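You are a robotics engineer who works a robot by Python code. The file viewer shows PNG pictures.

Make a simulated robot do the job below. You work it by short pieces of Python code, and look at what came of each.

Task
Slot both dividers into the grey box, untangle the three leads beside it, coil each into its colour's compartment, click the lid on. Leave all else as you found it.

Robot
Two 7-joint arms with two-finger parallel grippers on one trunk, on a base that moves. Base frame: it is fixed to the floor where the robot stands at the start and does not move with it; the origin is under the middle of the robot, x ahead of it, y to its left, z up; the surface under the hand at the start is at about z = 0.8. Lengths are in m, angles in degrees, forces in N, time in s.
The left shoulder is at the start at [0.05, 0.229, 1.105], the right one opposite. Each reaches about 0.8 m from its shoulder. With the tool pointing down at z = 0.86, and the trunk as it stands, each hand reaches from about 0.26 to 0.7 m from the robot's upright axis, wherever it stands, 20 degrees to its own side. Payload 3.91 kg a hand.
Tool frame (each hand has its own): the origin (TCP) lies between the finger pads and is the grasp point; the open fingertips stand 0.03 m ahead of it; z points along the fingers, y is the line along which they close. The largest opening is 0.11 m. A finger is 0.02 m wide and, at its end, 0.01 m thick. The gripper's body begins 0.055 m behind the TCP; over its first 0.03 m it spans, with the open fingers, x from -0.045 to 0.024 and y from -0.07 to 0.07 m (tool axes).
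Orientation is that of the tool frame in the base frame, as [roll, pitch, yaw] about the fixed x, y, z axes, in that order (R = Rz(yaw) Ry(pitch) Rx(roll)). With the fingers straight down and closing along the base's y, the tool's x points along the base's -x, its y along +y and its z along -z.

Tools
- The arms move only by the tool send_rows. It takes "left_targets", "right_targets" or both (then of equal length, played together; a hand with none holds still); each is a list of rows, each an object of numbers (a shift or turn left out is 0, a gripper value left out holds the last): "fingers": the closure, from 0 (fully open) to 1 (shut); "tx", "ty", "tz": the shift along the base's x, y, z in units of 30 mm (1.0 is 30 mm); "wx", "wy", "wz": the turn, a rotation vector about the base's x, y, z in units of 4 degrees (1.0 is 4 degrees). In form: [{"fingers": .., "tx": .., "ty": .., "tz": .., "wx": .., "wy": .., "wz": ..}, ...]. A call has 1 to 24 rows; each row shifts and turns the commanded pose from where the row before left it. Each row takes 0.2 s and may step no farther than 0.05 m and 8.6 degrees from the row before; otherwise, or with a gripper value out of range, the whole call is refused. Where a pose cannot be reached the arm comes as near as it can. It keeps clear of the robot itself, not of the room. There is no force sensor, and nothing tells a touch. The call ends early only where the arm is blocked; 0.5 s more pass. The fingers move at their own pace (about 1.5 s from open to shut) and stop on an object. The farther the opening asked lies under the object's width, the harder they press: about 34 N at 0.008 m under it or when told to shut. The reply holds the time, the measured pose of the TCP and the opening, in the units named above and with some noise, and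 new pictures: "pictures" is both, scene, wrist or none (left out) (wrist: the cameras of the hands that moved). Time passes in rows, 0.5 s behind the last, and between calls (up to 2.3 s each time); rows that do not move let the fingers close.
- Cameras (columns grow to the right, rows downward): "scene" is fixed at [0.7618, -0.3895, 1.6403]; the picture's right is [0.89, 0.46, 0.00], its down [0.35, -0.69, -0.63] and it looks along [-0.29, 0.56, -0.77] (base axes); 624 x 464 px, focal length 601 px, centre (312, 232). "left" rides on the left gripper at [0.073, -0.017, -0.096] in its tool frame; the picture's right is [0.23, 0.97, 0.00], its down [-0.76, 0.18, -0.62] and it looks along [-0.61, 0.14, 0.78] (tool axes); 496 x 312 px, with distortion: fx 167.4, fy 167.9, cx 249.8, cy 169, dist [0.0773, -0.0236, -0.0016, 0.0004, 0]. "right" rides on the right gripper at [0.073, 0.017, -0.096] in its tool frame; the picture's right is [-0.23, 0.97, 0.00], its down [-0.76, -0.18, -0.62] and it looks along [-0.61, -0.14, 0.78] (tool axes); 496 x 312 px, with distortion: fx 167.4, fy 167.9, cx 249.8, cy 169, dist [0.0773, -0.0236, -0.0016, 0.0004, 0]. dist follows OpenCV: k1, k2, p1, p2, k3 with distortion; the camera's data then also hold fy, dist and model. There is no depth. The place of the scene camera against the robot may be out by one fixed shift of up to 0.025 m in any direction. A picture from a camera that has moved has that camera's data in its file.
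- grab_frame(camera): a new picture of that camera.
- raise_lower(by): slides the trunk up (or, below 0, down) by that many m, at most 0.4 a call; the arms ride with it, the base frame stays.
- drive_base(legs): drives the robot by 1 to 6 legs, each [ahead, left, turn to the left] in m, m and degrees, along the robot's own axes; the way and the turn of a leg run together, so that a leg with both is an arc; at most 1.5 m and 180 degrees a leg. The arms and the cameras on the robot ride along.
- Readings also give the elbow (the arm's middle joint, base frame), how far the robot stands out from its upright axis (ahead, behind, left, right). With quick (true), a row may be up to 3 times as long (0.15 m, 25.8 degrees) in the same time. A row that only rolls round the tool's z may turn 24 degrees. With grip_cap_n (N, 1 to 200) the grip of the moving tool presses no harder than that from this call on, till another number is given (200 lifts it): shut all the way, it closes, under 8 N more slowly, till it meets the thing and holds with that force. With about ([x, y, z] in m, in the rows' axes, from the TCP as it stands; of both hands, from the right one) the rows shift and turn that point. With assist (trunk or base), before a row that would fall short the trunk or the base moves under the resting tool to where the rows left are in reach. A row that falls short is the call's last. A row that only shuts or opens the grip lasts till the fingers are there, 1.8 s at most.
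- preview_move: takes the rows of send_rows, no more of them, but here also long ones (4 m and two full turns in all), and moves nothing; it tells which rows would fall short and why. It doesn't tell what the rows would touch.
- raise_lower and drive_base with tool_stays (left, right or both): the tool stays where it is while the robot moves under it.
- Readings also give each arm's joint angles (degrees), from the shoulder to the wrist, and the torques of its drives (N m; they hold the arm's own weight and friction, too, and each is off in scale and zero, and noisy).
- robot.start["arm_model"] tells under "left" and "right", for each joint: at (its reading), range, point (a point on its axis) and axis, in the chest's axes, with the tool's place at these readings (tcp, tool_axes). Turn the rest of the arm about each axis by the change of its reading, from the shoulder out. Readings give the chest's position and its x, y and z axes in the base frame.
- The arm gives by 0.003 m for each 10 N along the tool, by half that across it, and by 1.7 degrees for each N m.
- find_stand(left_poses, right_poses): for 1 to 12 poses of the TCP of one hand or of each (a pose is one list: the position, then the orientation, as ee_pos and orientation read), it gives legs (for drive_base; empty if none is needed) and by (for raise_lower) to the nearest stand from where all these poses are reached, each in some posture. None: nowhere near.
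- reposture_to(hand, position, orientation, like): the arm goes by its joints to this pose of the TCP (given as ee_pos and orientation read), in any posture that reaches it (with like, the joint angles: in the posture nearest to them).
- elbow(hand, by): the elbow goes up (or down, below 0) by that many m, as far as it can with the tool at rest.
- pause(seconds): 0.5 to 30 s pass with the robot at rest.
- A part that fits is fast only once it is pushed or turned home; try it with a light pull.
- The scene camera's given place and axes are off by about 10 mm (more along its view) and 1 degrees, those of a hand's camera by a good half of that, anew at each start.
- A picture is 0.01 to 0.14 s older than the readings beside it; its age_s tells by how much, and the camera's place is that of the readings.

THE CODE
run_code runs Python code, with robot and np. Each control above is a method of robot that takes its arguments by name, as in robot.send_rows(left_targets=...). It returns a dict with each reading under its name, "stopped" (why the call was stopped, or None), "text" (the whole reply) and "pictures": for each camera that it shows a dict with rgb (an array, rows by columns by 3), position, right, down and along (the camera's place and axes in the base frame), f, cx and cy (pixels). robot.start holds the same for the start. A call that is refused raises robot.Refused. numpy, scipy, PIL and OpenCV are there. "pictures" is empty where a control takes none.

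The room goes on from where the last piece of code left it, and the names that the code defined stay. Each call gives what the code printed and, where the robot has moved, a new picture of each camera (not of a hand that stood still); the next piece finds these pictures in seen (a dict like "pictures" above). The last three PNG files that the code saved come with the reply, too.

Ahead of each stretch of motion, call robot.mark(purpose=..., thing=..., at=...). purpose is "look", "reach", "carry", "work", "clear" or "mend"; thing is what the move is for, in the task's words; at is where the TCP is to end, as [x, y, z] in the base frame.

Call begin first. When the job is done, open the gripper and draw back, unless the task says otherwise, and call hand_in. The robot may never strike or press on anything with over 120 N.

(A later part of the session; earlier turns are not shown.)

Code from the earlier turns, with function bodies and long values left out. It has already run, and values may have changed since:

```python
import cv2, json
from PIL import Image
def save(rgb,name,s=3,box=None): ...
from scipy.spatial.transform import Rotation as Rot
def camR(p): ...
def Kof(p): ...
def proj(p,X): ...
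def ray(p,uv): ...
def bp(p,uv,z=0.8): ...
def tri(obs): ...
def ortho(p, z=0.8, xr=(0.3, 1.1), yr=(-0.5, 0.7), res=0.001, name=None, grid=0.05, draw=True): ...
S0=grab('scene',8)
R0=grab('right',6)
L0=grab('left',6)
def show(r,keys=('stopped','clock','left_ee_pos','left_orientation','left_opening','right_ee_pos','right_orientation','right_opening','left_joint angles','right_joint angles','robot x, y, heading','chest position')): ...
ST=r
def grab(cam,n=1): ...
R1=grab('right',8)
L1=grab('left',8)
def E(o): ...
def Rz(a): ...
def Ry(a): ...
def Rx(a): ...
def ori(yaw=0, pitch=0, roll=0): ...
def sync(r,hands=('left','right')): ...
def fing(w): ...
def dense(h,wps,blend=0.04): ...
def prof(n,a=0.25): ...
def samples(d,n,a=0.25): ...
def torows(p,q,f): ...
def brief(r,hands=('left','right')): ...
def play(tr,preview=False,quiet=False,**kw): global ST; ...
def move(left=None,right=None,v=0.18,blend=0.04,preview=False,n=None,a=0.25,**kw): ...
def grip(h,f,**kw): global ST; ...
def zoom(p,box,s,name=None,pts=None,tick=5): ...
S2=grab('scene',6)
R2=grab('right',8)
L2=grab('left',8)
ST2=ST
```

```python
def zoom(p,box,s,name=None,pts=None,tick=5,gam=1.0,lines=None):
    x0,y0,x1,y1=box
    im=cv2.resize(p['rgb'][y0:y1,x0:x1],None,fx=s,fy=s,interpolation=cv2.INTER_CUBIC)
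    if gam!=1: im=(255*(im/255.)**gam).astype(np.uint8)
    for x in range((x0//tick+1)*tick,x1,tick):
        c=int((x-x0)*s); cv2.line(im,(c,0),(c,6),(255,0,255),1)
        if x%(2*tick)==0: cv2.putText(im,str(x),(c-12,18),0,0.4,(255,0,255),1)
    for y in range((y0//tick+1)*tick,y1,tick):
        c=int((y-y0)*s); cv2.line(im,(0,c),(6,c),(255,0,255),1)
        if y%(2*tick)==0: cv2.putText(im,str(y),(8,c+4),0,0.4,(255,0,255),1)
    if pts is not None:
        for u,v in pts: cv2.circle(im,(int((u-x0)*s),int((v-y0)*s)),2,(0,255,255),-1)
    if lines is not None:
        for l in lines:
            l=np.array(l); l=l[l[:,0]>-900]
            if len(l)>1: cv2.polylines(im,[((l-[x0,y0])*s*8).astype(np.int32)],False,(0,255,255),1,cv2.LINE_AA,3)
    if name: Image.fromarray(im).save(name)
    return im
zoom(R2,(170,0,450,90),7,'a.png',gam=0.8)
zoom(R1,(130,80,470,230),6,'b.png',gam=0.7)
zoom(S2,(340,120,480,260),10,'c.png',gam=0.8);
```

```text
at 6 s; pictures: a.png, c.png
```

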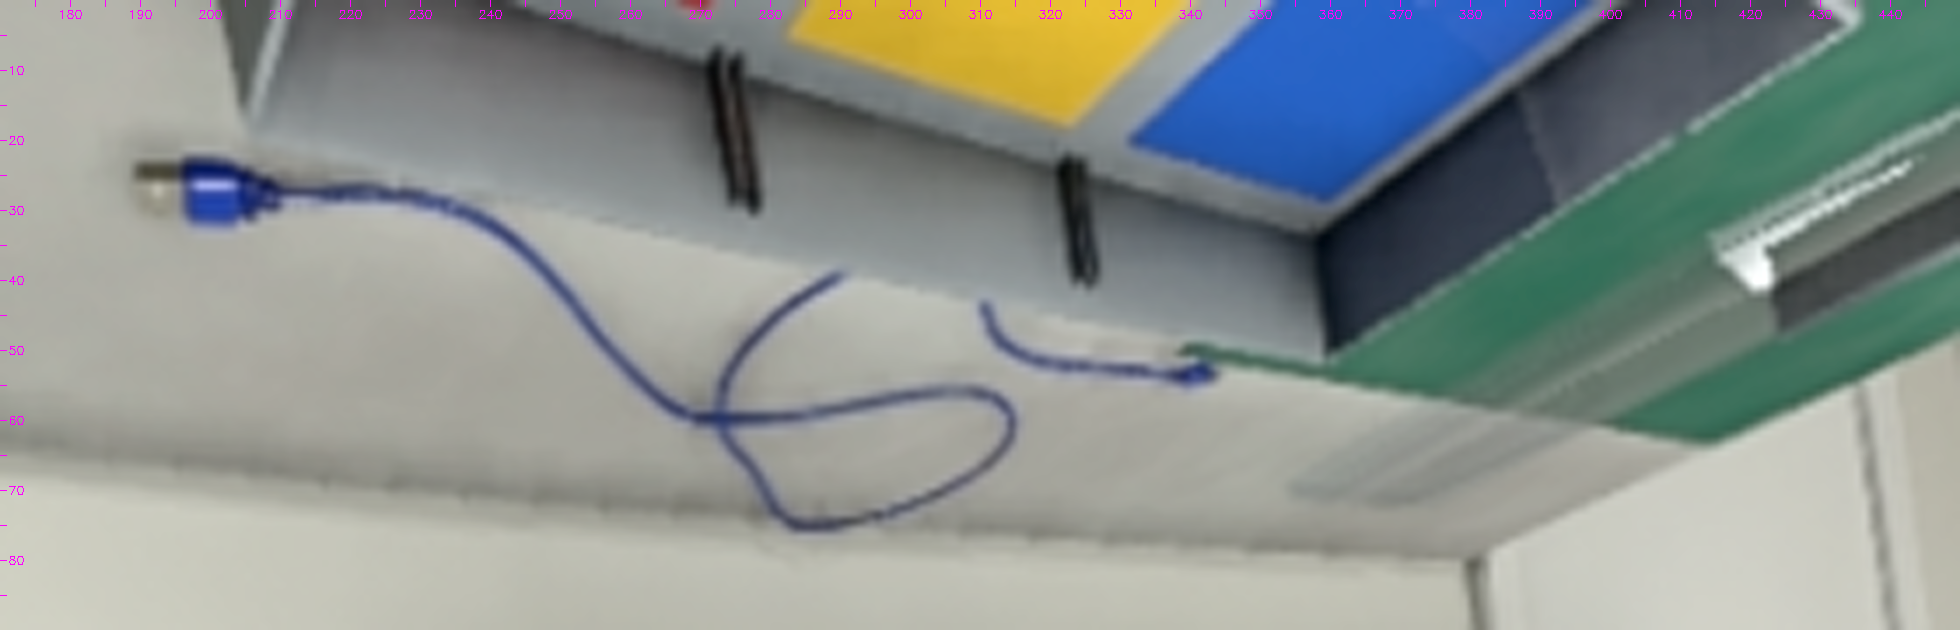

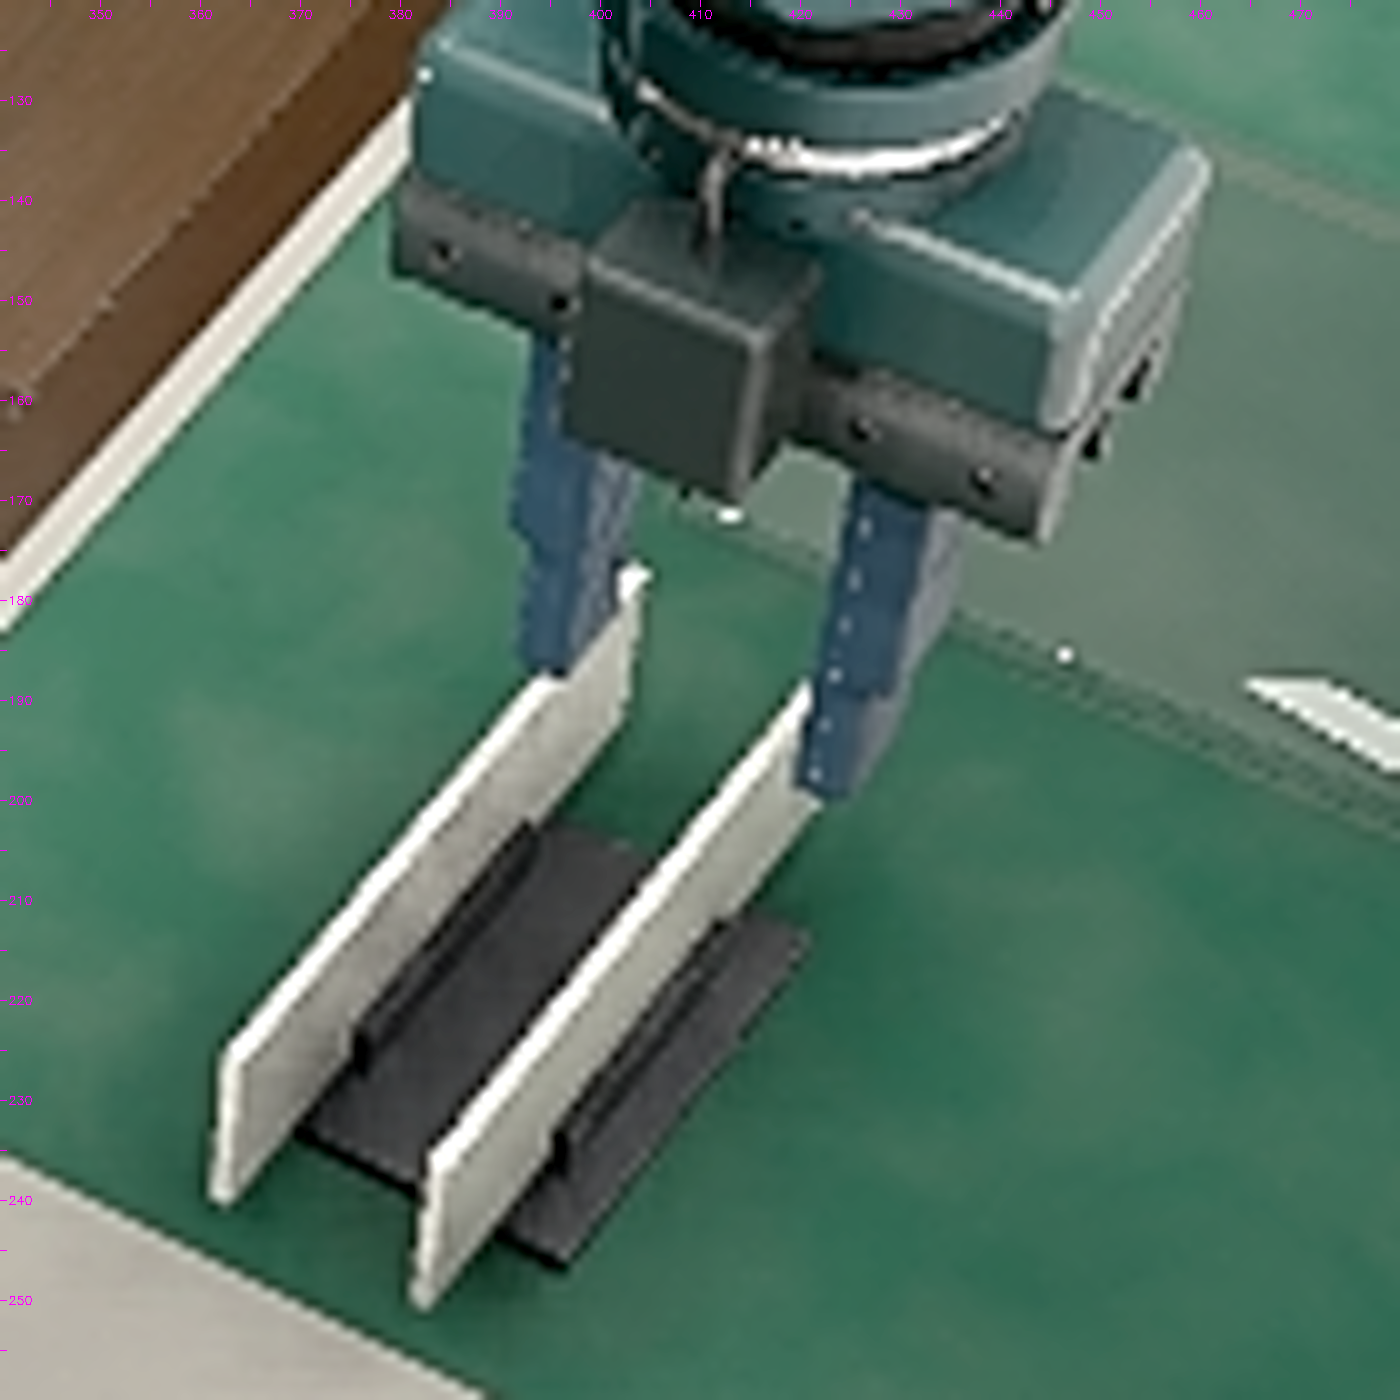

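```python
from scipy.optimize import least_squares
for p,c in ((S0,'scene'),(R0,'right'),(L0,'left')): p['cam']=c
V=dict(S=S0,R0=R0,R1=R1,R2=R2,L0=L0,L1=L1,L2=L2)
def fl(x,y): return (496-x/4,312-(60+y/4))   # pick in the flipped 4x picture
OBS={
'matFR':dict(S=(775/2.5,549/2.5),R0=(100+1592/5,360/5),L0=(313/4,408/4),L2=(545/4,553/4)),
'matBR':dict(S=(320+1403/6,260+491/6),L2=(1600/4,750/4),R2=(170+1178/7,348/7)),
'matFL':dict(S=(1099/2.5,167/2.5),L0=(1585/4,772/4)),
'redA':dict(S=(170+783/6,220+125/6),R0=(100+1374/5,463/5),L0=(115/4,408/4),L2=(612/4,682/4)),
'goldA':dict(S=(170+1340/6,220+368/6),R1=(1705/4,205/4),L1=(245/4,327/4),L2=(1028/4,728/4)),
'boxFLt':dict(S=(320+657/6,260+66/6),R1=(1831/4,399/4),L1=(275/4,556/4),R2=(170+1857/7,17/7)),
'boxFLb':dict(R1=(1695/4,352/4),L1=(388/4,487/4)),
'boxBLt':dict(S=(320+1172/6,260+318/6),L2=(1495/4,840/4),R2=(170+1325/7,362/7)),
'blueBR':dict(S=(320+878/6,260+777/6),R1=(1297/4,700/4),L1=(140/4,703/4),R2=(170+1127/7,140/7)),
'blueBL':dict(S=(320+1063/6,260+425/6),R2=(170+1332/7,204/7)),
'goldBL':dict(S=(320+829/6,260+864/6),R1=(1246/4,707/4),L1=(70/4,695/4),R2=(170+1070/7,128/7)),
'goldBR':dict(R1=(1022/4,747/4),R2=(170+786/7,38/7)),
'redBL':dict(R1=(973/4,753/4),R2=(170+706/7,9/7)),
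'd1Lt':dict(S=(340+383/6,110+402/6),L1=(889/4,193/4),L2=(876/4,158/4)),
'd2Lt':dict(S=(340+503/6,110+455/6),L1=(867/4,380/4),L2=(1052/4,205/4),R0=(100+1965/5,848/5)),
'd1Rt':dict(S=(340+233/10,120+1052/10),R0=(100+1560/5,785/5)),
'd2Rt':dict(S=(340+437/10,120+1162/10),L1=(230/4,202/4),L2=(939/4,696/4),L0=(312/4,738/4)),
'd1Rb':dict(S=(340+220/10,120+1202/10),R0=(100+1470/5,722/5)),
'd2Rb':dict(S=(340+421/10,120+1307/10)),
'rackFL':dict(R0=(100+1868/5,637/5),L1=(817/4,70/4),L2=(832/4,252/4)),
'rackBL':dict(S=(340+810/10,120+937/10),L2=(1073/4,322/4)),
'rackBR':dict(S=(340+567/10,120+1262/10),L2=(999/4,582/4)),
'blueC':dict(S=(320+1453/6,260+430/6),L2=(1657/4,722/4),R2=(170+1196/7,374/7)),
'x_rg1':dict(S=(170+880/6,220+640/6),R0=(100+910/5,835/5),R1=(1230/4,108/4)),
'x_rg5':dict(S=(170+612/6,220+1068/6),R0=(100+603/5,890/5),R1=(820/4,271/4)),
'x_rg6':dict(S=(170+840/6,220+988/6),R0=(100+710/5,928/5),R1=(976/4,346/4)),
'x_rg7':dict(S=(170+522/6,220+1354/6),R1=(660/4,385/4)),
'x_rg4':dict(S=(170+104/6,220+1080/6),R0=(100+311/5,690/5)),
'x_rr':dict(S=(170+468/6,220+632/6),R0=(100+738/5,632/5)),
'goldC':dict(R0=(100+115/5,881/5),R1=(268/4,312/4)),
'hole':dict(R0=(100+843/3*5/5-100,177/3),L0=(572/3,170/3)),
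}
del OBS['hole'],OBS['d2Rb']
MOUNT={'left':(np.array([0.073,-0.017,-0.096]),),'right':(np.array([0.073,0.017,-0.096]),)}
def corr(p,c=None):
    c=CAL[p['cam']] if c is None else c
    R=camR(p); q=dict(p)
    q['position']=p['position']+R.T@c[:3]
    R2_=Rot.from_rotvec(c[3:6]).as_matrix()@R
    q['right'],q['down'],q['along']=R2_
    return q
def toolpose(p,st):
    h=p['cam']; return np.array(st[h+'_ee_pos']),E(st[h+'_orientation'])
# camera in the tool frame, from the readings
for h,ps in (('left',[(L0,robot.start),(L2,ST2)]),('right',[(R0,robot.start),(R2,ST2)])):
    for p,st in ps:
        t,q=toolpose(p,st); print(h,q.inv().apply(p['position']-t).round(4),q.inv().apply(camR(p)).round(4).tolist())
TIPS=[] # (view, tool pos, tool rot, point in tool, uv)
def ba(verbose=True):
    global CAL,PTS
    names=list(OBS); X0=np.array([tri([(V[k],uv) for k,uv in OBS[n].items()])[0] for n in names])
    cams=['scene','left','right']
    def res(x,det=False):
        C=dict(zip(cams,x[:18].reshape(3,6))); X=x[18:].reshape(-1,3); out=[];D=[]
        W={k:corr(p,C[p['cam']]) for k,p in V.items()}
        for n,Xi in zip(names,X):
            for k,uv in OBS[n].items():
                e=proj(W[k],Xi)[0]-uv; out+=list(e/0.5); D.append((n,k,e.round(1)))
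        for k,Xi,uv,sg in TIPS:
            e=proj(W[k],Xi)[0]-uv; out+=list(e/sg); D.append(('tip',k,e.round(1)))
        out+=list(C['scene'][:3]/0.02)+list(C['scene'][3:]/0.017)
        for h in cams[1:]: out+=list(C[h][:3]/0.004)+list(C[h][3:]/0.01)
        return D if det else np.array(out)
    s=least_squares(res,np.r_[np.zeros(18),X0.ravel()],loss='soft_l1',x_scale=0.01)
    CAL=dict(zip(cams,s.x[:18].reshape(3,6))); PTS=dict(zip(names,s.x[18:].reshape(-1,3)))
    sd=np.sqrt(np.diag(np.linalg.inv(s.jac.T@s.jac)))
    if verbose:
        for i,c in enumerate(cams): print(c,(CAL[c][:3]*1000).round(1),np.degrees(CAL[c][3:]).round(2),'sd',(sd[6*i:6*i+3]*1000).round(1),np.degrees(sd[6*i+3:6*i+6]).round(2))
        for i,n in enumerate(names): print(n,PTS[n].round(4),(sd[18+3*i:21+3*i]*1000).round(1))
    D=res(s.x,True); print('rms',np.sqrt(np.mean([d[2]**2 for d in D])),[d for d in D if abs(d[2]).max()>0.9])
ba()
```

```text
left [ 0.0726 -0.0174 -0.0968] [[0.2278, 0.9737, 0.0005], [-0.7613, 0.1784, -0.6233], [-0.607, 0.1416, 0.782]]
left [ 0.0728 -0.0148 -0.0945] [[0.2258, 0.9742, 0.0026], [-0.7637, 0.1787, -0.6203], [-0.6047, 0.1381, 0.7844]]
right [ 0.0725  0.0158 -0.0959] [[-0.2278, 0.9737, 0.0008], [-0.7613, -0.1776, -0.6236], [-0.6071, -0.1426, 0.7817]]
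right [ 0.0723  0.0164 -0.0945] [[-0.227, 0.9739, -0.0021], [-0.7616, -0.1789, -0.6229], [-0.607, -0.1398, 0.7823]]
scene [ 4.1 16.8  5.6] [ 0.18  0.1  -0.09] sd [6.3 3.7 3. ] [0.2  0.34 0.2 ]
left [ 1.4 -2.8 -6.6] [ 0.36 -0.23 -0.12] sd [0.7 1.7 1.4] [0.31 0.16 0.14]
right [ 2.9 10.4 -3.7] [-0.42 -0.24  0.43] sd [1.7 1.3 1.2] [0.23 0.16 0.15]
matFR [0.4432 0.2211 0.7992] [0.7 0.6 1.5]
matBR [0.8927 0.1759 0.7973] [1.2 1.3 2.3]
matFL [0.4977 0.7634 0.7975] [1.8 3.4 3.3]
redA [0.4545 0.1669 0.806 ] [0.8 0.8 1.6]
goldA [0.6305 0.1623 0.8045] [0.7 0.7 1.5]
boxFLt [0.6814 0.177  0.8479] [0.7 0.7 1.5]
boxFLb [0.6808 0.176  0.7978] [1.  0.7 1.6]
boxBLt [0.8227 0.1635 0.8466] [1.2 1.3 2.1]
blueBR [0.797  0.0359 0.8031] [1.1 1.2 1.8]
blueBL [0.809  0.1512 0.8032] [1.2 1.8 2.5]
goldBL [0.7947 0.0103 0.8034] [1.2 1.2 1.9]
goldBR [ 0.7819 -0.1059  0.8059] [1.8 1.6 2. ]
redBL [ 0.7788 -0.1328  0.8053] [1.8 1.6 1.9]
d1Lt [0.5671 0.3551 0.8442] [0.4 0.4 2.1]
d2Lt [0.6069 0.3512 0.8432] [0.7 1.1 2. ]
d1Rt [0.5493 0.2163 0.8468] [0.9 1.3 1.8]
d2Rt [0.5896 0.21   0.8445] [0.7 1.7 2.4]
d1Rb [0.55   0.2159 0.8074] [0.9 1.3 2. ]
rackFL [0.5491 0.3315 0.8016] [0.4 0.7 1.8]
rackBL [0.6188 0.3232 0.8029] [0.7 0.6 2.1]
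rackBR [0.6082 0.2341 0.8031] [0.9 0.9 2. ]
blueC [0.9    0.1971 0.8011] [1.3 1.3 2.3]
x_rg1 [0.5573 0.0275 0.8067] [1.  1.3 2. ]
x_rg5 [ 0.554  -0.1043  0.806 ] [1.2 1.5 2.4]
x_rg6 [ 0.5914 -0.0619  0.8041] [1.3 1.4 2. ]
x_rg7 [ 0.5678 -0.1749  0.8069] [1.4 1.6 2.1]
x_rg4 [ 0.4494 -0.1638  0.81  ] [1.6 1.6 2. ]
x_rr [ 0.4613 -0.0189  0.8067] [1.2 1.4 1.9]
goldC [ 0.5101 -0.2808  0.8095] [1.5 1.9 2.2]
rms 1.3547792548117543 [('matFR', 'S', array([-1.2, -0. ])), ('redA', 'L2', array([-1.3,  0.3])), ('boxBLt', 'R2', array([ 0.8, -1.2])), ('goldBL', 'S', array([ 1. , -0.2])), ('d2Lt', 'L1', array([ 1.2, -0.4])), ('d2Lt', 'L2', array([2.2, 1.5])), ('d2Rt', 'S', array([0.1, 1. ])), ('d2Rt', 'L0', array([ 5.9, 15. ])), ('x_rg5', 'R0', array([-3.3, -1.4])), ('x_rg7', 'S', array([-1.1, -0.1]))]
at 6 s; pictures: none, as the robot has not moved
```

```python
del OBS['d2Rt']['L0'],OBS['x_rg5']['R0']
ps=[robot.grab_frame(camera='left')['pictures']['left'] for i in range(10)]
print(np.array([p['position'] for p in ps]).round(4)); print(np.std([p['along'] for p in ps],0))
print(robot.grab_frame(camera='left')['text'])
def nomR(h):
    s=1 if h=='left' else -1
    R=np.array([[s*0.2278,0.9737,0],[-0.7616,s*0.178,-0.623],[-0.6067,s*0.1418,0.782]]);u,_,vt=np.linalg.svd(R);return u@vt
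def tool_of(p):
    h=p['cam']; Rt=camR(p).T@nomR(h)
    return p['position']-Rt@MOUNT[h][0],Rot.from_matrix(Rt)
for k in ('L2','R2','L1','R1'): t,q=tool_of(V[k]); print(k,t.round(4),q.as_euler('xyz',degrees=True).round(2))
def tippts(p,w,hx=0.01,z=0.03):
    t,q=tool_of(p); return t+q.apply([[hx,-w/2,z],[-hx,-w/2,z],[hx,w/2,z],[-hx,w/2,z]])
ba(False)
for k,w in (('R1',.11),('L1',.11),('L2',.04)): print(k,proj(corr(V[k]),tippts(V[k],w)).round(1).tolist(), proj(V[k],tippts(V[k],w)).round(1).tolist())
print(proj(corr(S2),tippts(L2,0.04)).round(1))
zoom(R2,(150,100,360,200),9,'a.png',proj(corr(R2),tippts(R2,.11)),gam=.7)
zoom(L1,(150,100,360,200),9,'b.png',proj(corr(L1),tippts(L1,.11)),gam=.7)
zoom(L2,(170,20,330,200),8,'c.png',proj(corr(L2),tippts(L2,.04)),gam=.7);
```

```text
[[0.5903 0.3585 1.0211]
 [0.5903 0.3585 1.0211]
 [0.5903 0.3585 1.0211]
 [0.5903 0.3585 1.0211]
 [0.5903 0.3585 1.0211]
 [0.5903 0.3585 1.0211]
 [0.5903 0.3585 1.0211]
 [0.5903 0.3585 1.0211]
 [0.5903 0.3585 1.0211]
 [0.5903 0.3585 1.0211]]
[0.00000000e+00 1.11022302e-16 1.11022302e-16]
taken
L2 [0.5997 0.2844 0.9249] [-1.7991e+02 -1.7000e-01  8.4190e+01]
R2 [ 0.6201 -0.3     1.0806] [ 179.44   54.91 -150.63]
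L1 [0.6311 0.3863 0.9358] [-1.7995e+02  1.0000e-02  1.7396e+02]
R1 [ 0.6036 -0.0617  0.961 ] [ 1.7999e+02 -6.0000e-02  1.7399e+02]
rms 0.4100304866714181 [('matFR', 'S', array([-1.2,  0.1])), ('redA', 'L2', array([-1.3,  0.4])), ('boxBLt', 'R2', array([ 0.8, -1.1])), ('d2Lt', 'L1', array([ 1.3, -0.4])), ('d2Lt', 'L2', array([2.1, 1.7])), ('x_rg7', 'S', array([-1.1, -0.1]))]
R1 [[183.8, 138.6], [193.5, 156.9], [310.6, 111.2], [310.4, 133.8]] [[185.6, 148.5], [195.5, 166.3], [316.4, 120.4], [315.9, 142.8]]
L1 [[184.1, 125.7], [184.6, 146.6], [309.3, 151.5], [300.1, 168.2]] [[183.3, 120.4], [183.8, 142.8], [314.1, 148.5], [304.1, 166.3]]
L2 [[227.4, 134.9], [224.3, 154.1], [272.4, 144.1], [265.9, 161.9]] [[228.5, 130.5], [225.1, 151.0], [275.5, 140.6], [268.4, 159.5]]
[[402.  180.9]
 [396.4 188.3]
 [423.4 190.4]
 [418.  198. ]]
at 6 s; pictures: a.png, b.png, c.png
```

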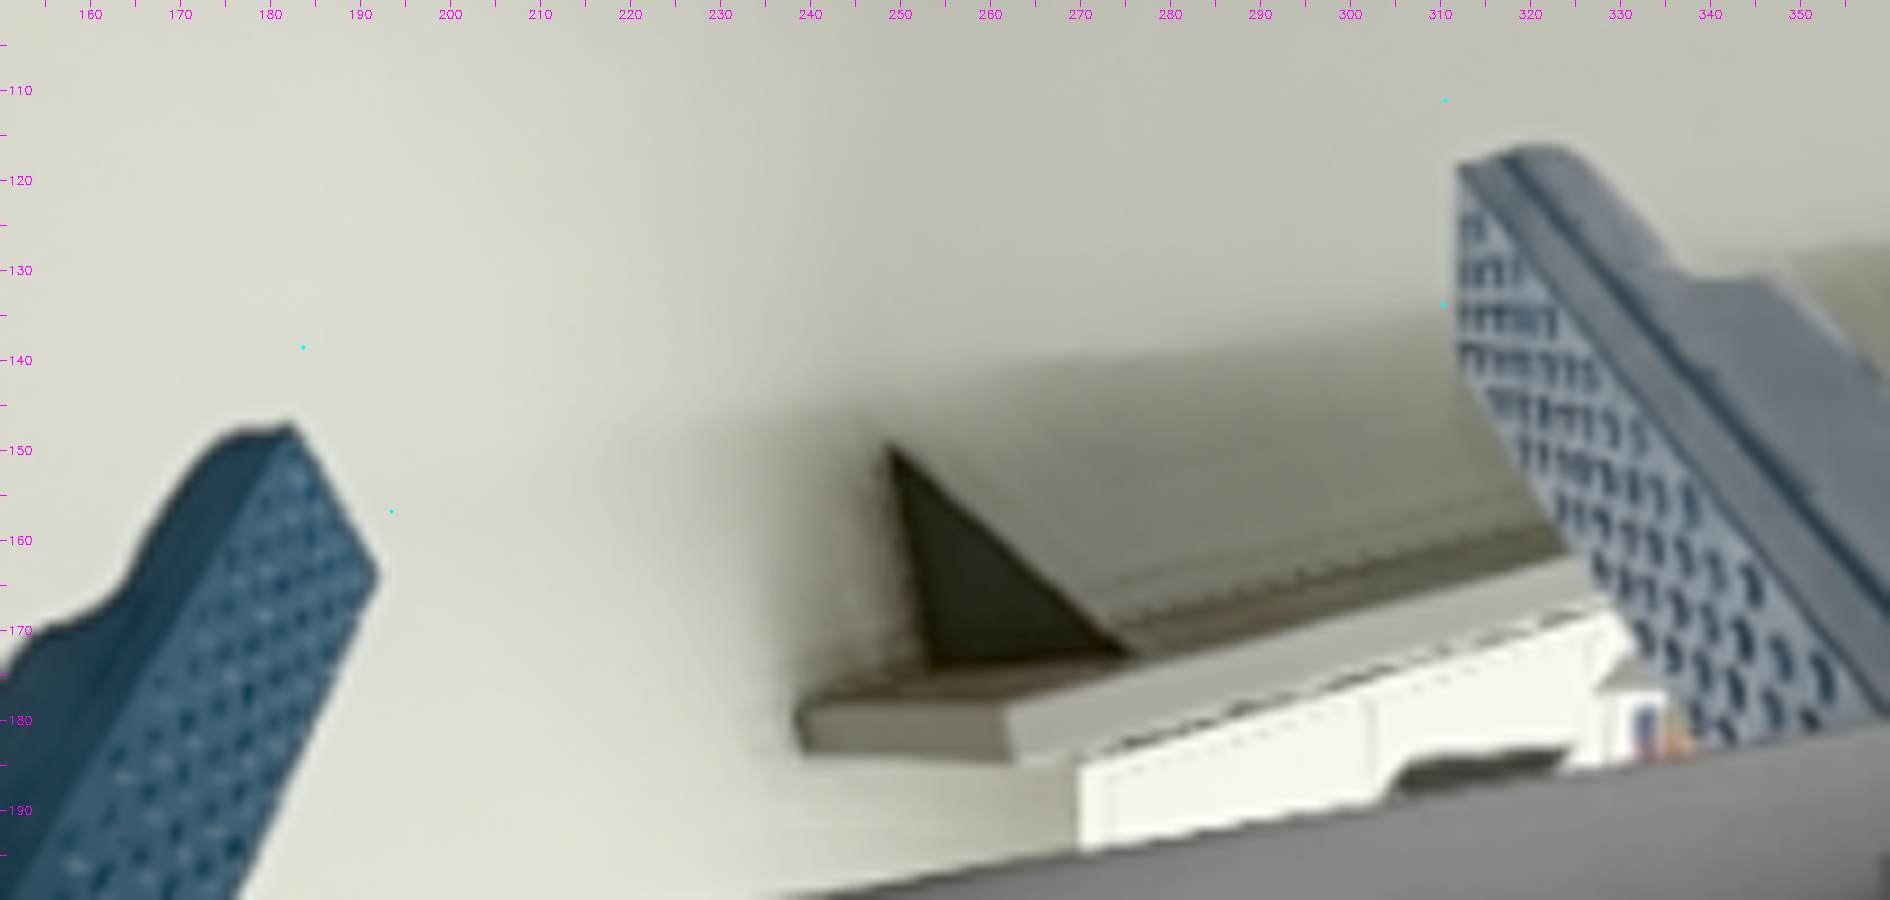

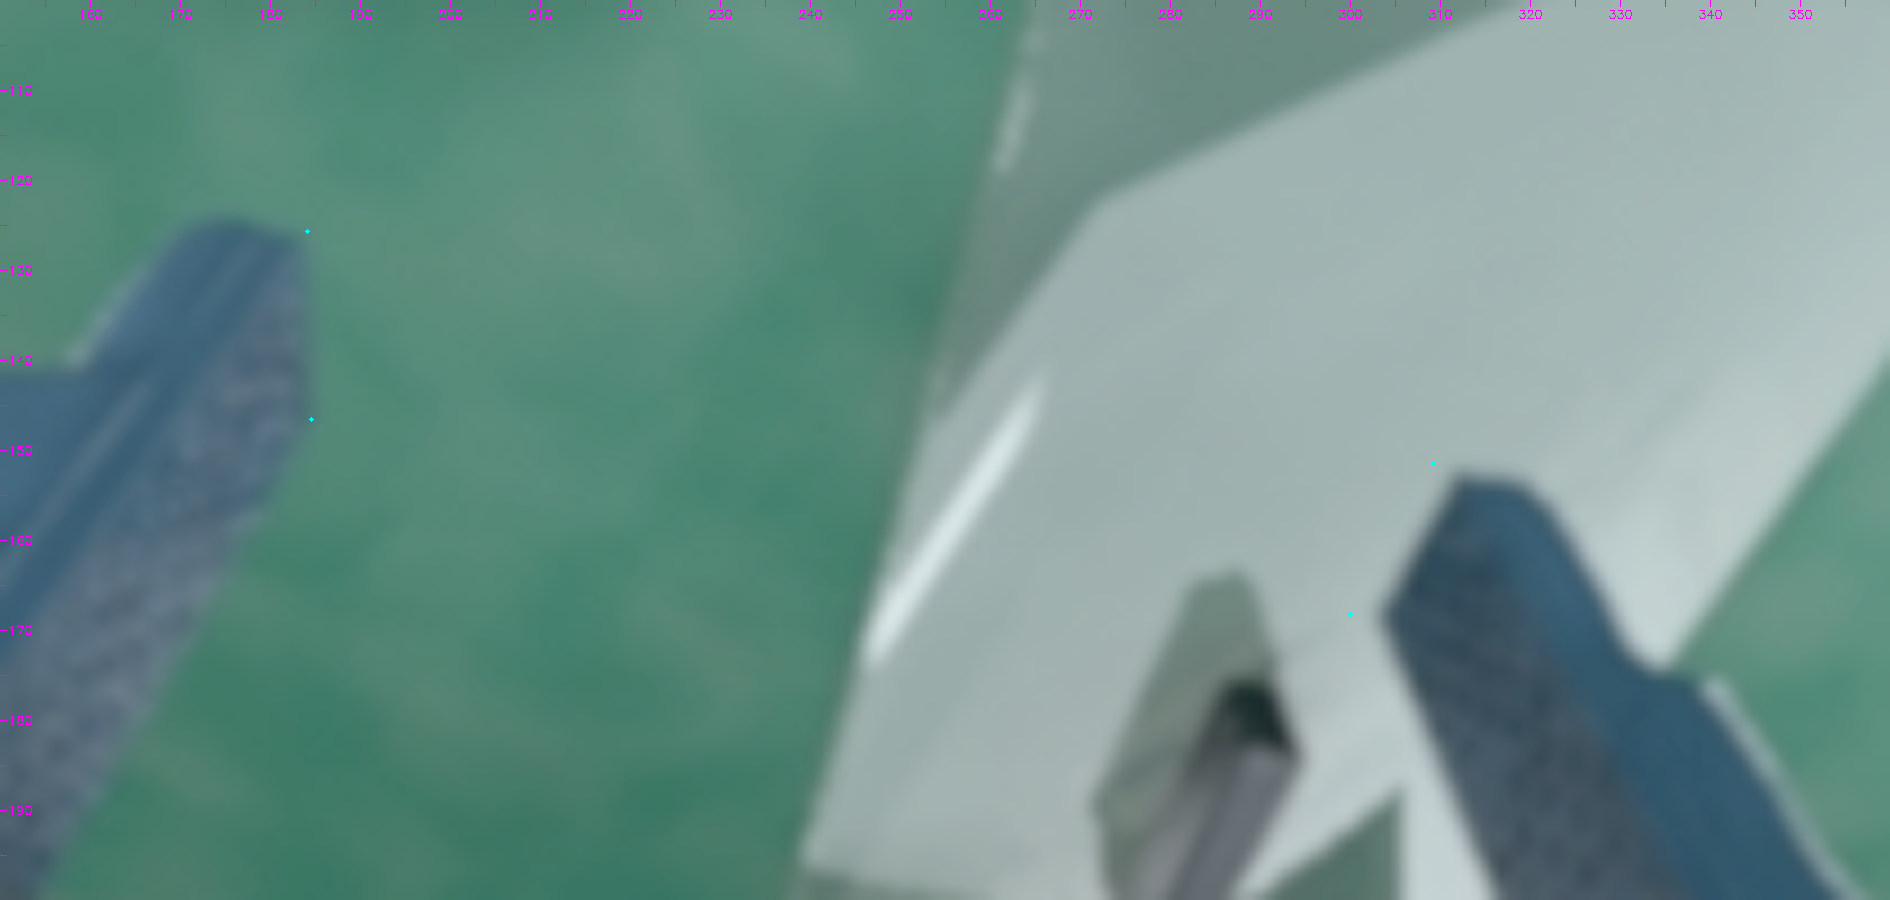

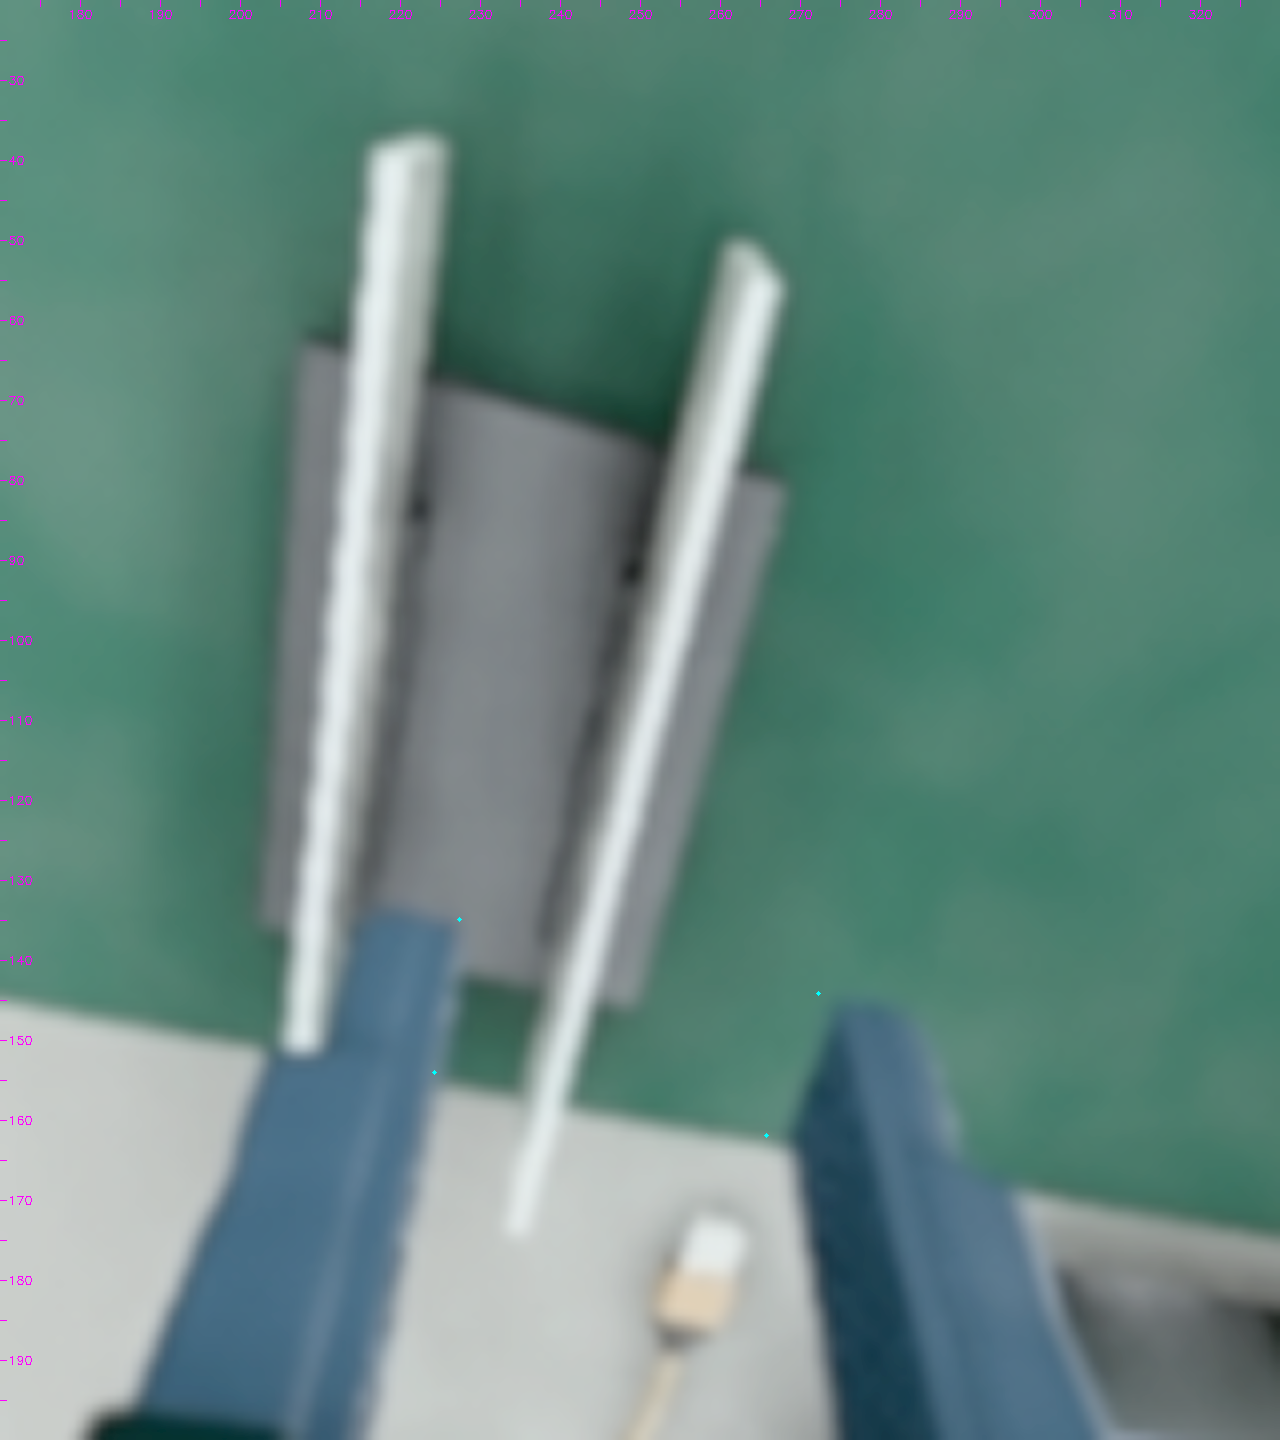

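```python
OBS['d2Lt']['L2']=(265.6,54.8); OBS['d1Lt']['L2']=(218.3,38.7); OBS['d2Rt']['L2']=(234.6,174.2); OBS['d1Rt']['L2']=(207.6,151.3)
OBS['rackFL']['L2']=(207.3,62.5);OBS['rackBL']['L2']=(268.5,80.3);OBS['rackBR']['L2']=(249.5,146.2)
# own tips: hand, point in the tool frame, uv
OWN=[('right',[.01,.055,.03],(311.8,118.0),.5),('right',[-.01,.055,.03],(311.8,140.5),1.),('right',[.01,-.055,.03],(182.4,146.9),.5),('right',[-.01,-.055,.03],(192.2,164.0),.5),
('left',[.01,-.055,.03],(183.6,126.3),.7),('left',[-.01,-.055,.03],(184.6,147.5),1.2),('left',[.01,.055,.03],(312.0,152.3),.5),('left',[-.01,.055,.03],(303.4,168.6),.5),
('left',[.01,-.02,.03],(227.4,135.2),.6),('left',[.01,.02,.03],(274.7,145.2),.6),('left',[-.01,.02,.03],(268.7,162.2),.7)]
# tips seen by another camera: view, view that gives the tool pose, point, uv
CROSS=[('S','L2',[-.01,-.02,.03],(340+566/10,120+680/10),1.),('S','L2',[-.01,.02,.03],(340+795/10,120+790/10),1.)]
def own_cam(h,p0):
    R=nomR(h); q=dict(p0); q['position']=MOUNT[h][0]; q['right'],q['down'],q['along']=R; q['cam']=h; return q
def shift(p,d):
    q=dict(p); t=tool_of(p)[0]; Q=Rot.from_rotvec(d[3:]); q['position']=t+d[:3]+Q.apply(p['position']-t)
    q['right'],q['down'],q['along']=Q.apply(camR(p)); return q
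OLD=('R0','L0')
def ba(verbose=True,only=None):
    global CAL,PTS,W,VD
    names=[n for n in OBS if len(OBS[n])>1]; X0=np.array([tri([(V[k],uv) for k,uv in OBS[n].items()])[0] for n in names])
    cams=['scene','left','right']; hv=[k for k in V if V[k]['cam']!='scene']; nh=len(hv); o=18+6*nh+3+2
    byv={k:([i for i,n in enumerate(names) if k in OBS[n]],np.array([OBS[n][k] for n in names if k in OBS[n]])) for k in V}
    def res(x,det=False):
        C=dict(zip(cams,x[:18].reshape(3,6))); X=x[o:].reshape(-1,3); out=[];D=[]
        vd=dict(zip(hv,x[18:18+6*nh].reshape(-1,6))); b=x[o-5:o-2]; tp=x[o-2:o]
        U={}
        for k,p in V.items():
            if k in vd:
                d=vd[k].copy()
                if k in OLD: t=tool_of(p)[0]; d[:3]+=[b[0]-b[2]*t[1],b[1]+b[2]*t[0],0]; d[5]+=b[2]
                p=shift(p,d)
            U[k]=p
        Wv={k:corr(p,C[p['cam']]) for k,p in U.items()}
        for k,(ii,uv) in byv.items():
            if not ii: continue
            e=proj(Wv[k],X[ii])-uv; out+=list(e.ravel()/0.5)
            if det: D+=[(names[i],k,ee.round(1)) for i,ee in zip(ii,e)]
        oc={h:corr(own_cam(h,V['L0' if h=='left' else 'R0']),C[h]) for h in ('left','right')}
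        adj=lambda P: np.array(P)+[np.sign(P[0])*tp[0],0,tp[1]]
        for h,P,uv,sg in OWN:
            e=proj(oc[h],adj(P))[0]-uv; out+=list(e/sg); D.append(('own',h,e.round(1)))
        for k,kt,P,uv,sg in CROSS:
            t,q=tool_of(U[kt]); e=proj(Wv[k],t+q.apply(adj(P)))[0]-uv; out+=list(e/sg); D.append(('cross',k,e.round(1)))
        out+=list(C['scene'][:3]/0.02)+list(C['scene'][3:]/0.017)
        for h in cams[1:]: out+=list(C[h][:3]/0.004)+list(C[h][3:]/0.01)
        for k in hv: out+=list(vd[k][:3]/0.0008)+list(vd[k][3:]/0.002)
        out+=list(b/[0.005,0.005,0.008])+list(tp/0.0005)
        return (D,Wv,vd) if det else np.array(out)
    s=least_squares(res,np.r_[np.zeros(o),X0.ravel()],loss='soft_l1',x_scale=0.01,max_nfev=25)
    CAL=dict(zip(cams,s.x[:18].reshape(3,6))); PTS=dict(zip(names,s.x[o:].reshape(-1,3)))
    sd=np.sqrt(np.diag(np.linalg.inv(s.jac.T@s.jac)))
    D,W,VD=res(s.x,True)
    if verbose:
        for i,c in enumerate(cams): print(c,(CAL[c][:3]*1000).round(1),np.degrees(CAL[c][3:]).round(2),'sd',(sd[6*i:6*i+3]*1000).round(1),np.degrees(sd[6*i+3:6*i+6]).round(2))
        print('base,tip',(s.x[o-5:o]*1000).round(1)); print({k:(v[:3]*1000).round(1).tolist() for k,v in VD.items()})
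        for i,n in enumerate(names):
            if only is None or n.startswith(only): print(n,PTS[n].round(4),(sd[o+3*i:o+3+3*i]*1000).round(1))
    print('rms',np.sqrt(np.mean([d[2]**2 for d in D])),[d for d in D if abs(d[2]).max()>0.9])
ba()
```

```text
scene [ 2.5 11.7 10.9] [ 0.23  0.03 -0.41] sd [6.1 4.4 4.2] [0.24 0.35 0.23]
left [-0.1 -0.3 -7.2] [ 0.12 -0.08 -0.48] sd [0.6 1.5 1.7] [0.29 0.19 0.16]
right [ 1.8  5.5 -5.1] [-0.1  -0.46 -0.28] sd [0.7 1.2 1.6] [0.24 0.21 0.14]
base,tip [ 1.1  3.3 -3.  -0.3 -4.8]
{'R0': [-0.1, 0.1, 0.6], 'R1': [-0.0, 1.0, 0.9], 'R2': [0.2, 0.0, -0.1], 'L0': [0.1, -0.0, -0.1], 'L1': [-1.0, -0.4, 0.2], 'L2': [0.1, -0.2, 0.6]}
matFR [0.4431 0.2233 0.8031] [1.  1.1 2.1]
matBR [0.8879 0.1746 0.802 ] [1.5 1.4 2.6]
matFL [0.5003 0.7553 0.8046] [2.3 5.  4.3]
redA [0.4537 0.1695 0.8096] [1.  1.1 2.1]
goldA [0.6279 0.163  0.8091] [0.8 1.  2.1]
boxFLt [0.6785 0.1773 0.8519] [0.9 1.  2. ]
boxFLb [0.6778 0.1764 0.8027] [1.  1.  2.1]
boxBLt [0.8189 0.163  0.8509] [1.4 1.5 2.4]
blueBR [0.7925 0.0369 0.8068] [1.3 1.3 2.2]
blueBL [0.8052 0.1514 0.8071] [1.4 2.  2.9]
goldBL [0.7899 0.0113 0.807 ] [1.4 1.3 2.2]
goldBR [ 0.7786 -0.1038  0.8065] [1.8 1.5 2.4]
redBL [ 0.7754 -0.1306  0.8058] [1.8 1.5 2.3]
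d1Lt [0.5663 0.3543 0.8496] [0.9 0.7 2.7]
d2Lt [0.6061 0.3488 0.8498] [0.8 0.7 2.3]
d1Rt [0.5485 0.231  0.8311] [1.1 1.3 2.6]
d2Rt [0.5878 0.2117 0.8502] [0.8 1.  2.1]
d1Rb [0.5484 0.2167 0.8122] [1.  1.3 2.5]
rackFL [0.5484 0.331  0.8072] [0.9 0.8 2.4]
rackBL [0.6177 0.3226 0.8076] [1.  0.8 2.5]
rackBR [0.6062 0.2337 0.8086] [0.9 1.  2.3]
blueC [0.8953 0.1956 0.8058] [1.5 1.4 2.6]
x_rg1 [0.5546 0.0304 0.8096] [0.9 1.2 2.6]
x_rg5 [ 0.5503 -0.1001  0.8072] [1.1 1.5 2.8]
x_rg6 [ 0.5876 -0.0585  0.8065] [1.1 1.4 2.6]
x_rg7 [ 0.5637 -0.1698  0.808 ] [1.2 1.7 2.6]
x_rg4 [ 0.4449 -0.1583  0.8105] [1.6 1.9 2.7]
x_rr [ 0.4581 -0.0147  0.809 ] [1.2 1.4 2.6]
goldC [ 0.5057 -0.2777  0.8056] [1.5 3.6 3.7]
rms 0.7536083411924882 [('d1Rt', 'S', array([2.9, 2. ])), ('d1Rt', 'R0', array([ 0.4, -8.4])), ('boxBLt', 'R2', array([ 0.7, -1. ])), ('redA', 'L2', array([-1.4, -0.1])), ('boxBLt', 'L2', array([1.4, 0.3])), ('own', 'left', array([1.1, 0.4])), ('cross', 'S', array([-0.5, -1.4]))]
at 6 s; pictures: none, as the robot has not moved
```

```python
del OBS['d1Rt']['L2']
OBS['packC']=dict(S=(320+1445/6,260+1128/6),R2=(150+1079/9,100+765/9))
ba(True,('d1','d2','box','pack','mat'))
c=(PTS['d2Lt']+PTS['d2Rt'])/2; d=PTS['d2Lt']-PTS['d2Rt']; print(c,np.degrees(np.arctan2(d[0],d[1])),np.linalg.norm(d))
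c=(PTS['d1Lt']+PTS['d1Rt'])/2; d=PTS['d1Lt']-PTS['d1Rt']; print(c,np.degrees(np.arctan2(d[0],d[1])),np.linalg.norm(d))
zs=PTS['packC'][2]
print('shelf corners',bp(W['R2'],[(150+1010/9,100+762/9),(150+803/9,100+753/9),fl(287,455)],zs))
print('table back',bp(W['R2'],[fl(1432,765),fl(465,688)],0.8),'blue A',bp(W['R2'],[(170+213/7,192/7),(170+140/7,190/7),(170+280/7,196/7)],0.805))
ortho(W['R2'],xr=(0.7,1.1),yr=(-0.4,0.3),res=0.0005,name='a.png');
```

```text
scene [ 3.3 11.1  8.6] [ 0.22  0.1  -0.43] sd [6.  4.  4.1] [0.22 0.34 0.23]
left [-0.2  0.2 -7.5] [ 0.08 -0.14 -0.48] sd [0.6 1.5 1.8] [0.29 0.19 0.16]
right [ 1.7  5.9 -5.6] [-0.11 -0.5  -0.21] sd [0.7 1.3 1.7] [0.24 0.22 0.15]
base,tip [ 0.8  3.4 -4.  -0.3 -5.3]
{'R0': [-0.1, -0.0, 1.0], 'R1': [-0.1, 0.8, 1.1], 'R2': [0.3, 0.3, 0.1], 'L0': [0.1, 0.1, 0.0], 'L1': [-1.2, -0.2, 0.1], 'L2': [-0.1, -0.0, 0.5]}
matFR [0.4429 0.2235 0.8036] [1.  1.  2.1]
matBR [0.8881 0.1751 0.802 ] [1.5 1.4 2.7]
matFL [0.4999 0.754  0.8065] [2.3 5.  4.3]
boxFLt [0.6783 0.1777 0.8522] [0.9 1.  2.1]
boxFLb [0.6776 0.1768 0.8029] [1.  1.  2.2]
boxBLt [0.8189 0.1635 0.851 ] [1.4 1.4 2.5]
d1Lt [0.5661 0.3546 0.8509] [0.9 0.7 2.9]
d2Lt [0.6058 0.3491 0.8505] [0.8 0.7 2.3]
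d1Rt [0.5475 0.2169 0.8519] [1.  1.3 2.4]
d2Rt [0.5876 0.2121 0.8507] [0.8 1.  2.2]
d1Rb [0.5481 0.2164 0.8133] [1.  1.3 2.5]
packC [ 0.8632 -0.1541  1.1493] [2.9 2.3 2.8]
rms 0.36963709087071933 [('packC', 'S', array([ 0. , -1.2])), ('redA', 'L2', array([-1.6, -0. ])), ('boxBLt', 'L2', array([1.5, 0.2])), ('own', 'left', array([1.1, 0.4])), ('cross', 'S', array([-0.6, -1.3]))]
[0.5967346  0.28060044 0.85059291] 7.559746246964287 0.13815216521921833
[0.55681882 0.28576094 0.85140919] 7.674609121745246 0.13888472028567073
shelf corners [[ 0.89981513 -0.15862768  1.14930886]
 [ 1.03698448 -0.17686066  1.14930886]
 [ 1.02853695  0.90836276  1.14930886]]
table back [[ 0.97778706 -0.37965219  0.8       ]
 [ 1.08744729  0.71751045  0.8       ]] blue A [[ 0.85162156 -0.24927163  0.805     ]
 [ 0.85411632 -0.26898043  0.805     ]
 [ 0.85007066 -0.2304638   0.805     ]]
at 6 s; pictures: a.png
```

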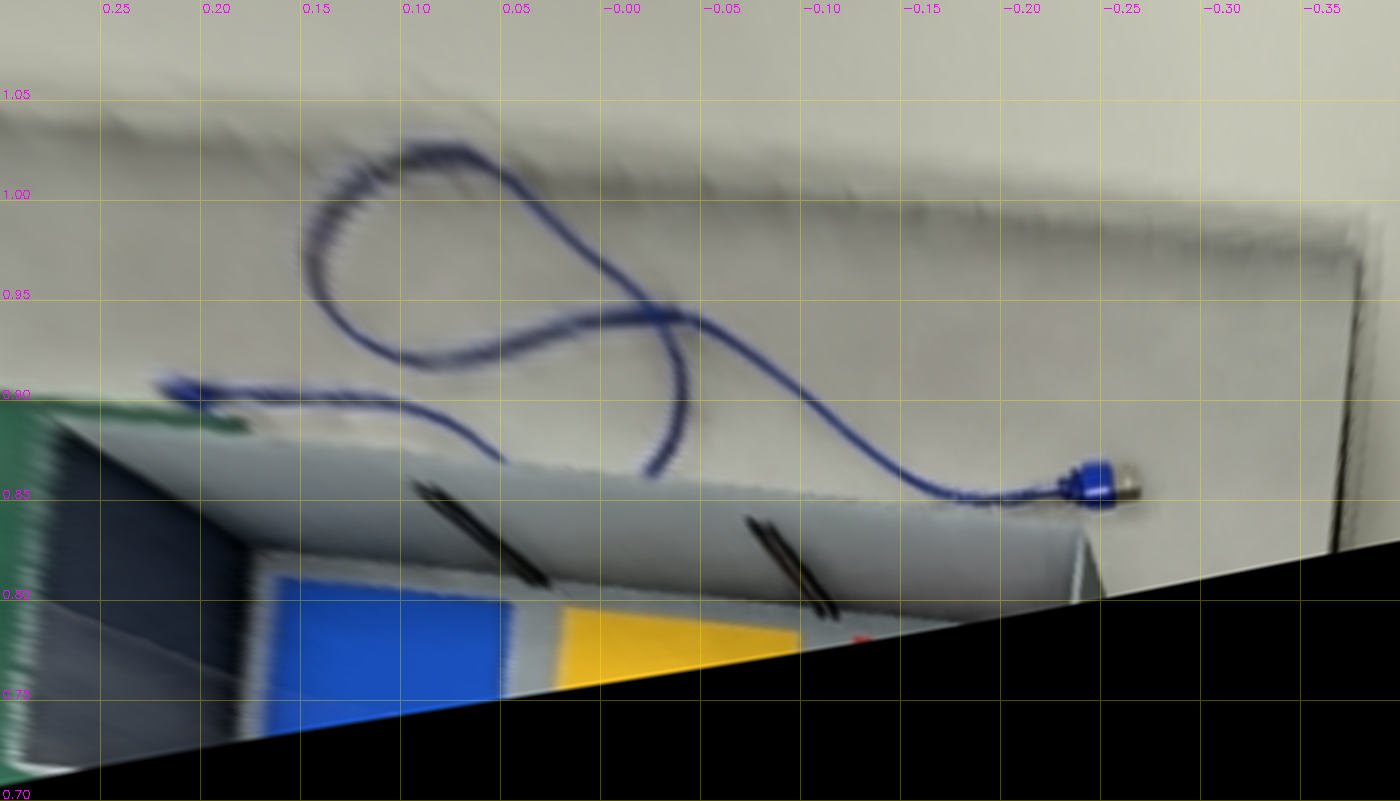

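```python
robot.mark(purpose='reach',thing='first divider',at=[0.596,0.281,0.857])
move(left=[([0.596,0.281,0.895],ori(-97.8),fing(0.028)),([0.596,0.281,0.857],)],v=0.1,blend=0.01)
L3=grab('left',5);S3=grab('scene',4);ST3=ST
print(tool_of(L3)[0],tool_of(L3)[1].as_euler('xyz',degrees=True))
zoom(L3,(130,0,380,220),6,'a.png',proj(corr(L3),[PTS[k] for k in ('d1Lt','d2Lt','d1Rt','d2Rt','rackFL','rackBL','rackBR')]),gam=.8)
zoom(S3,(340,140,480,260),8,'b.png',gam=.8);
```

```text
t 7.9 stopped None
left [0.5965, 0.2796, 0.8561] [180.0, 0.2, 82.3] open 0.0281 err mm [ 0.5 -1.4 -0.9] deg [-0.2  0.   0.1]
   J [36.5, 69.1, -40.0, 119.1, 74.8, -96.4, -50.5] T [8.02, 6.91, 5.92, 1.53, -0.01, -0.09, 0.04] elb [0.3782, 0.4842, 1.0181]
[0.59616198 0.28039228 0.85599539] [-179.9787088     0.23615764   82.28819281]
at 8 s; pictures: scene, left, a.png, b.png
```

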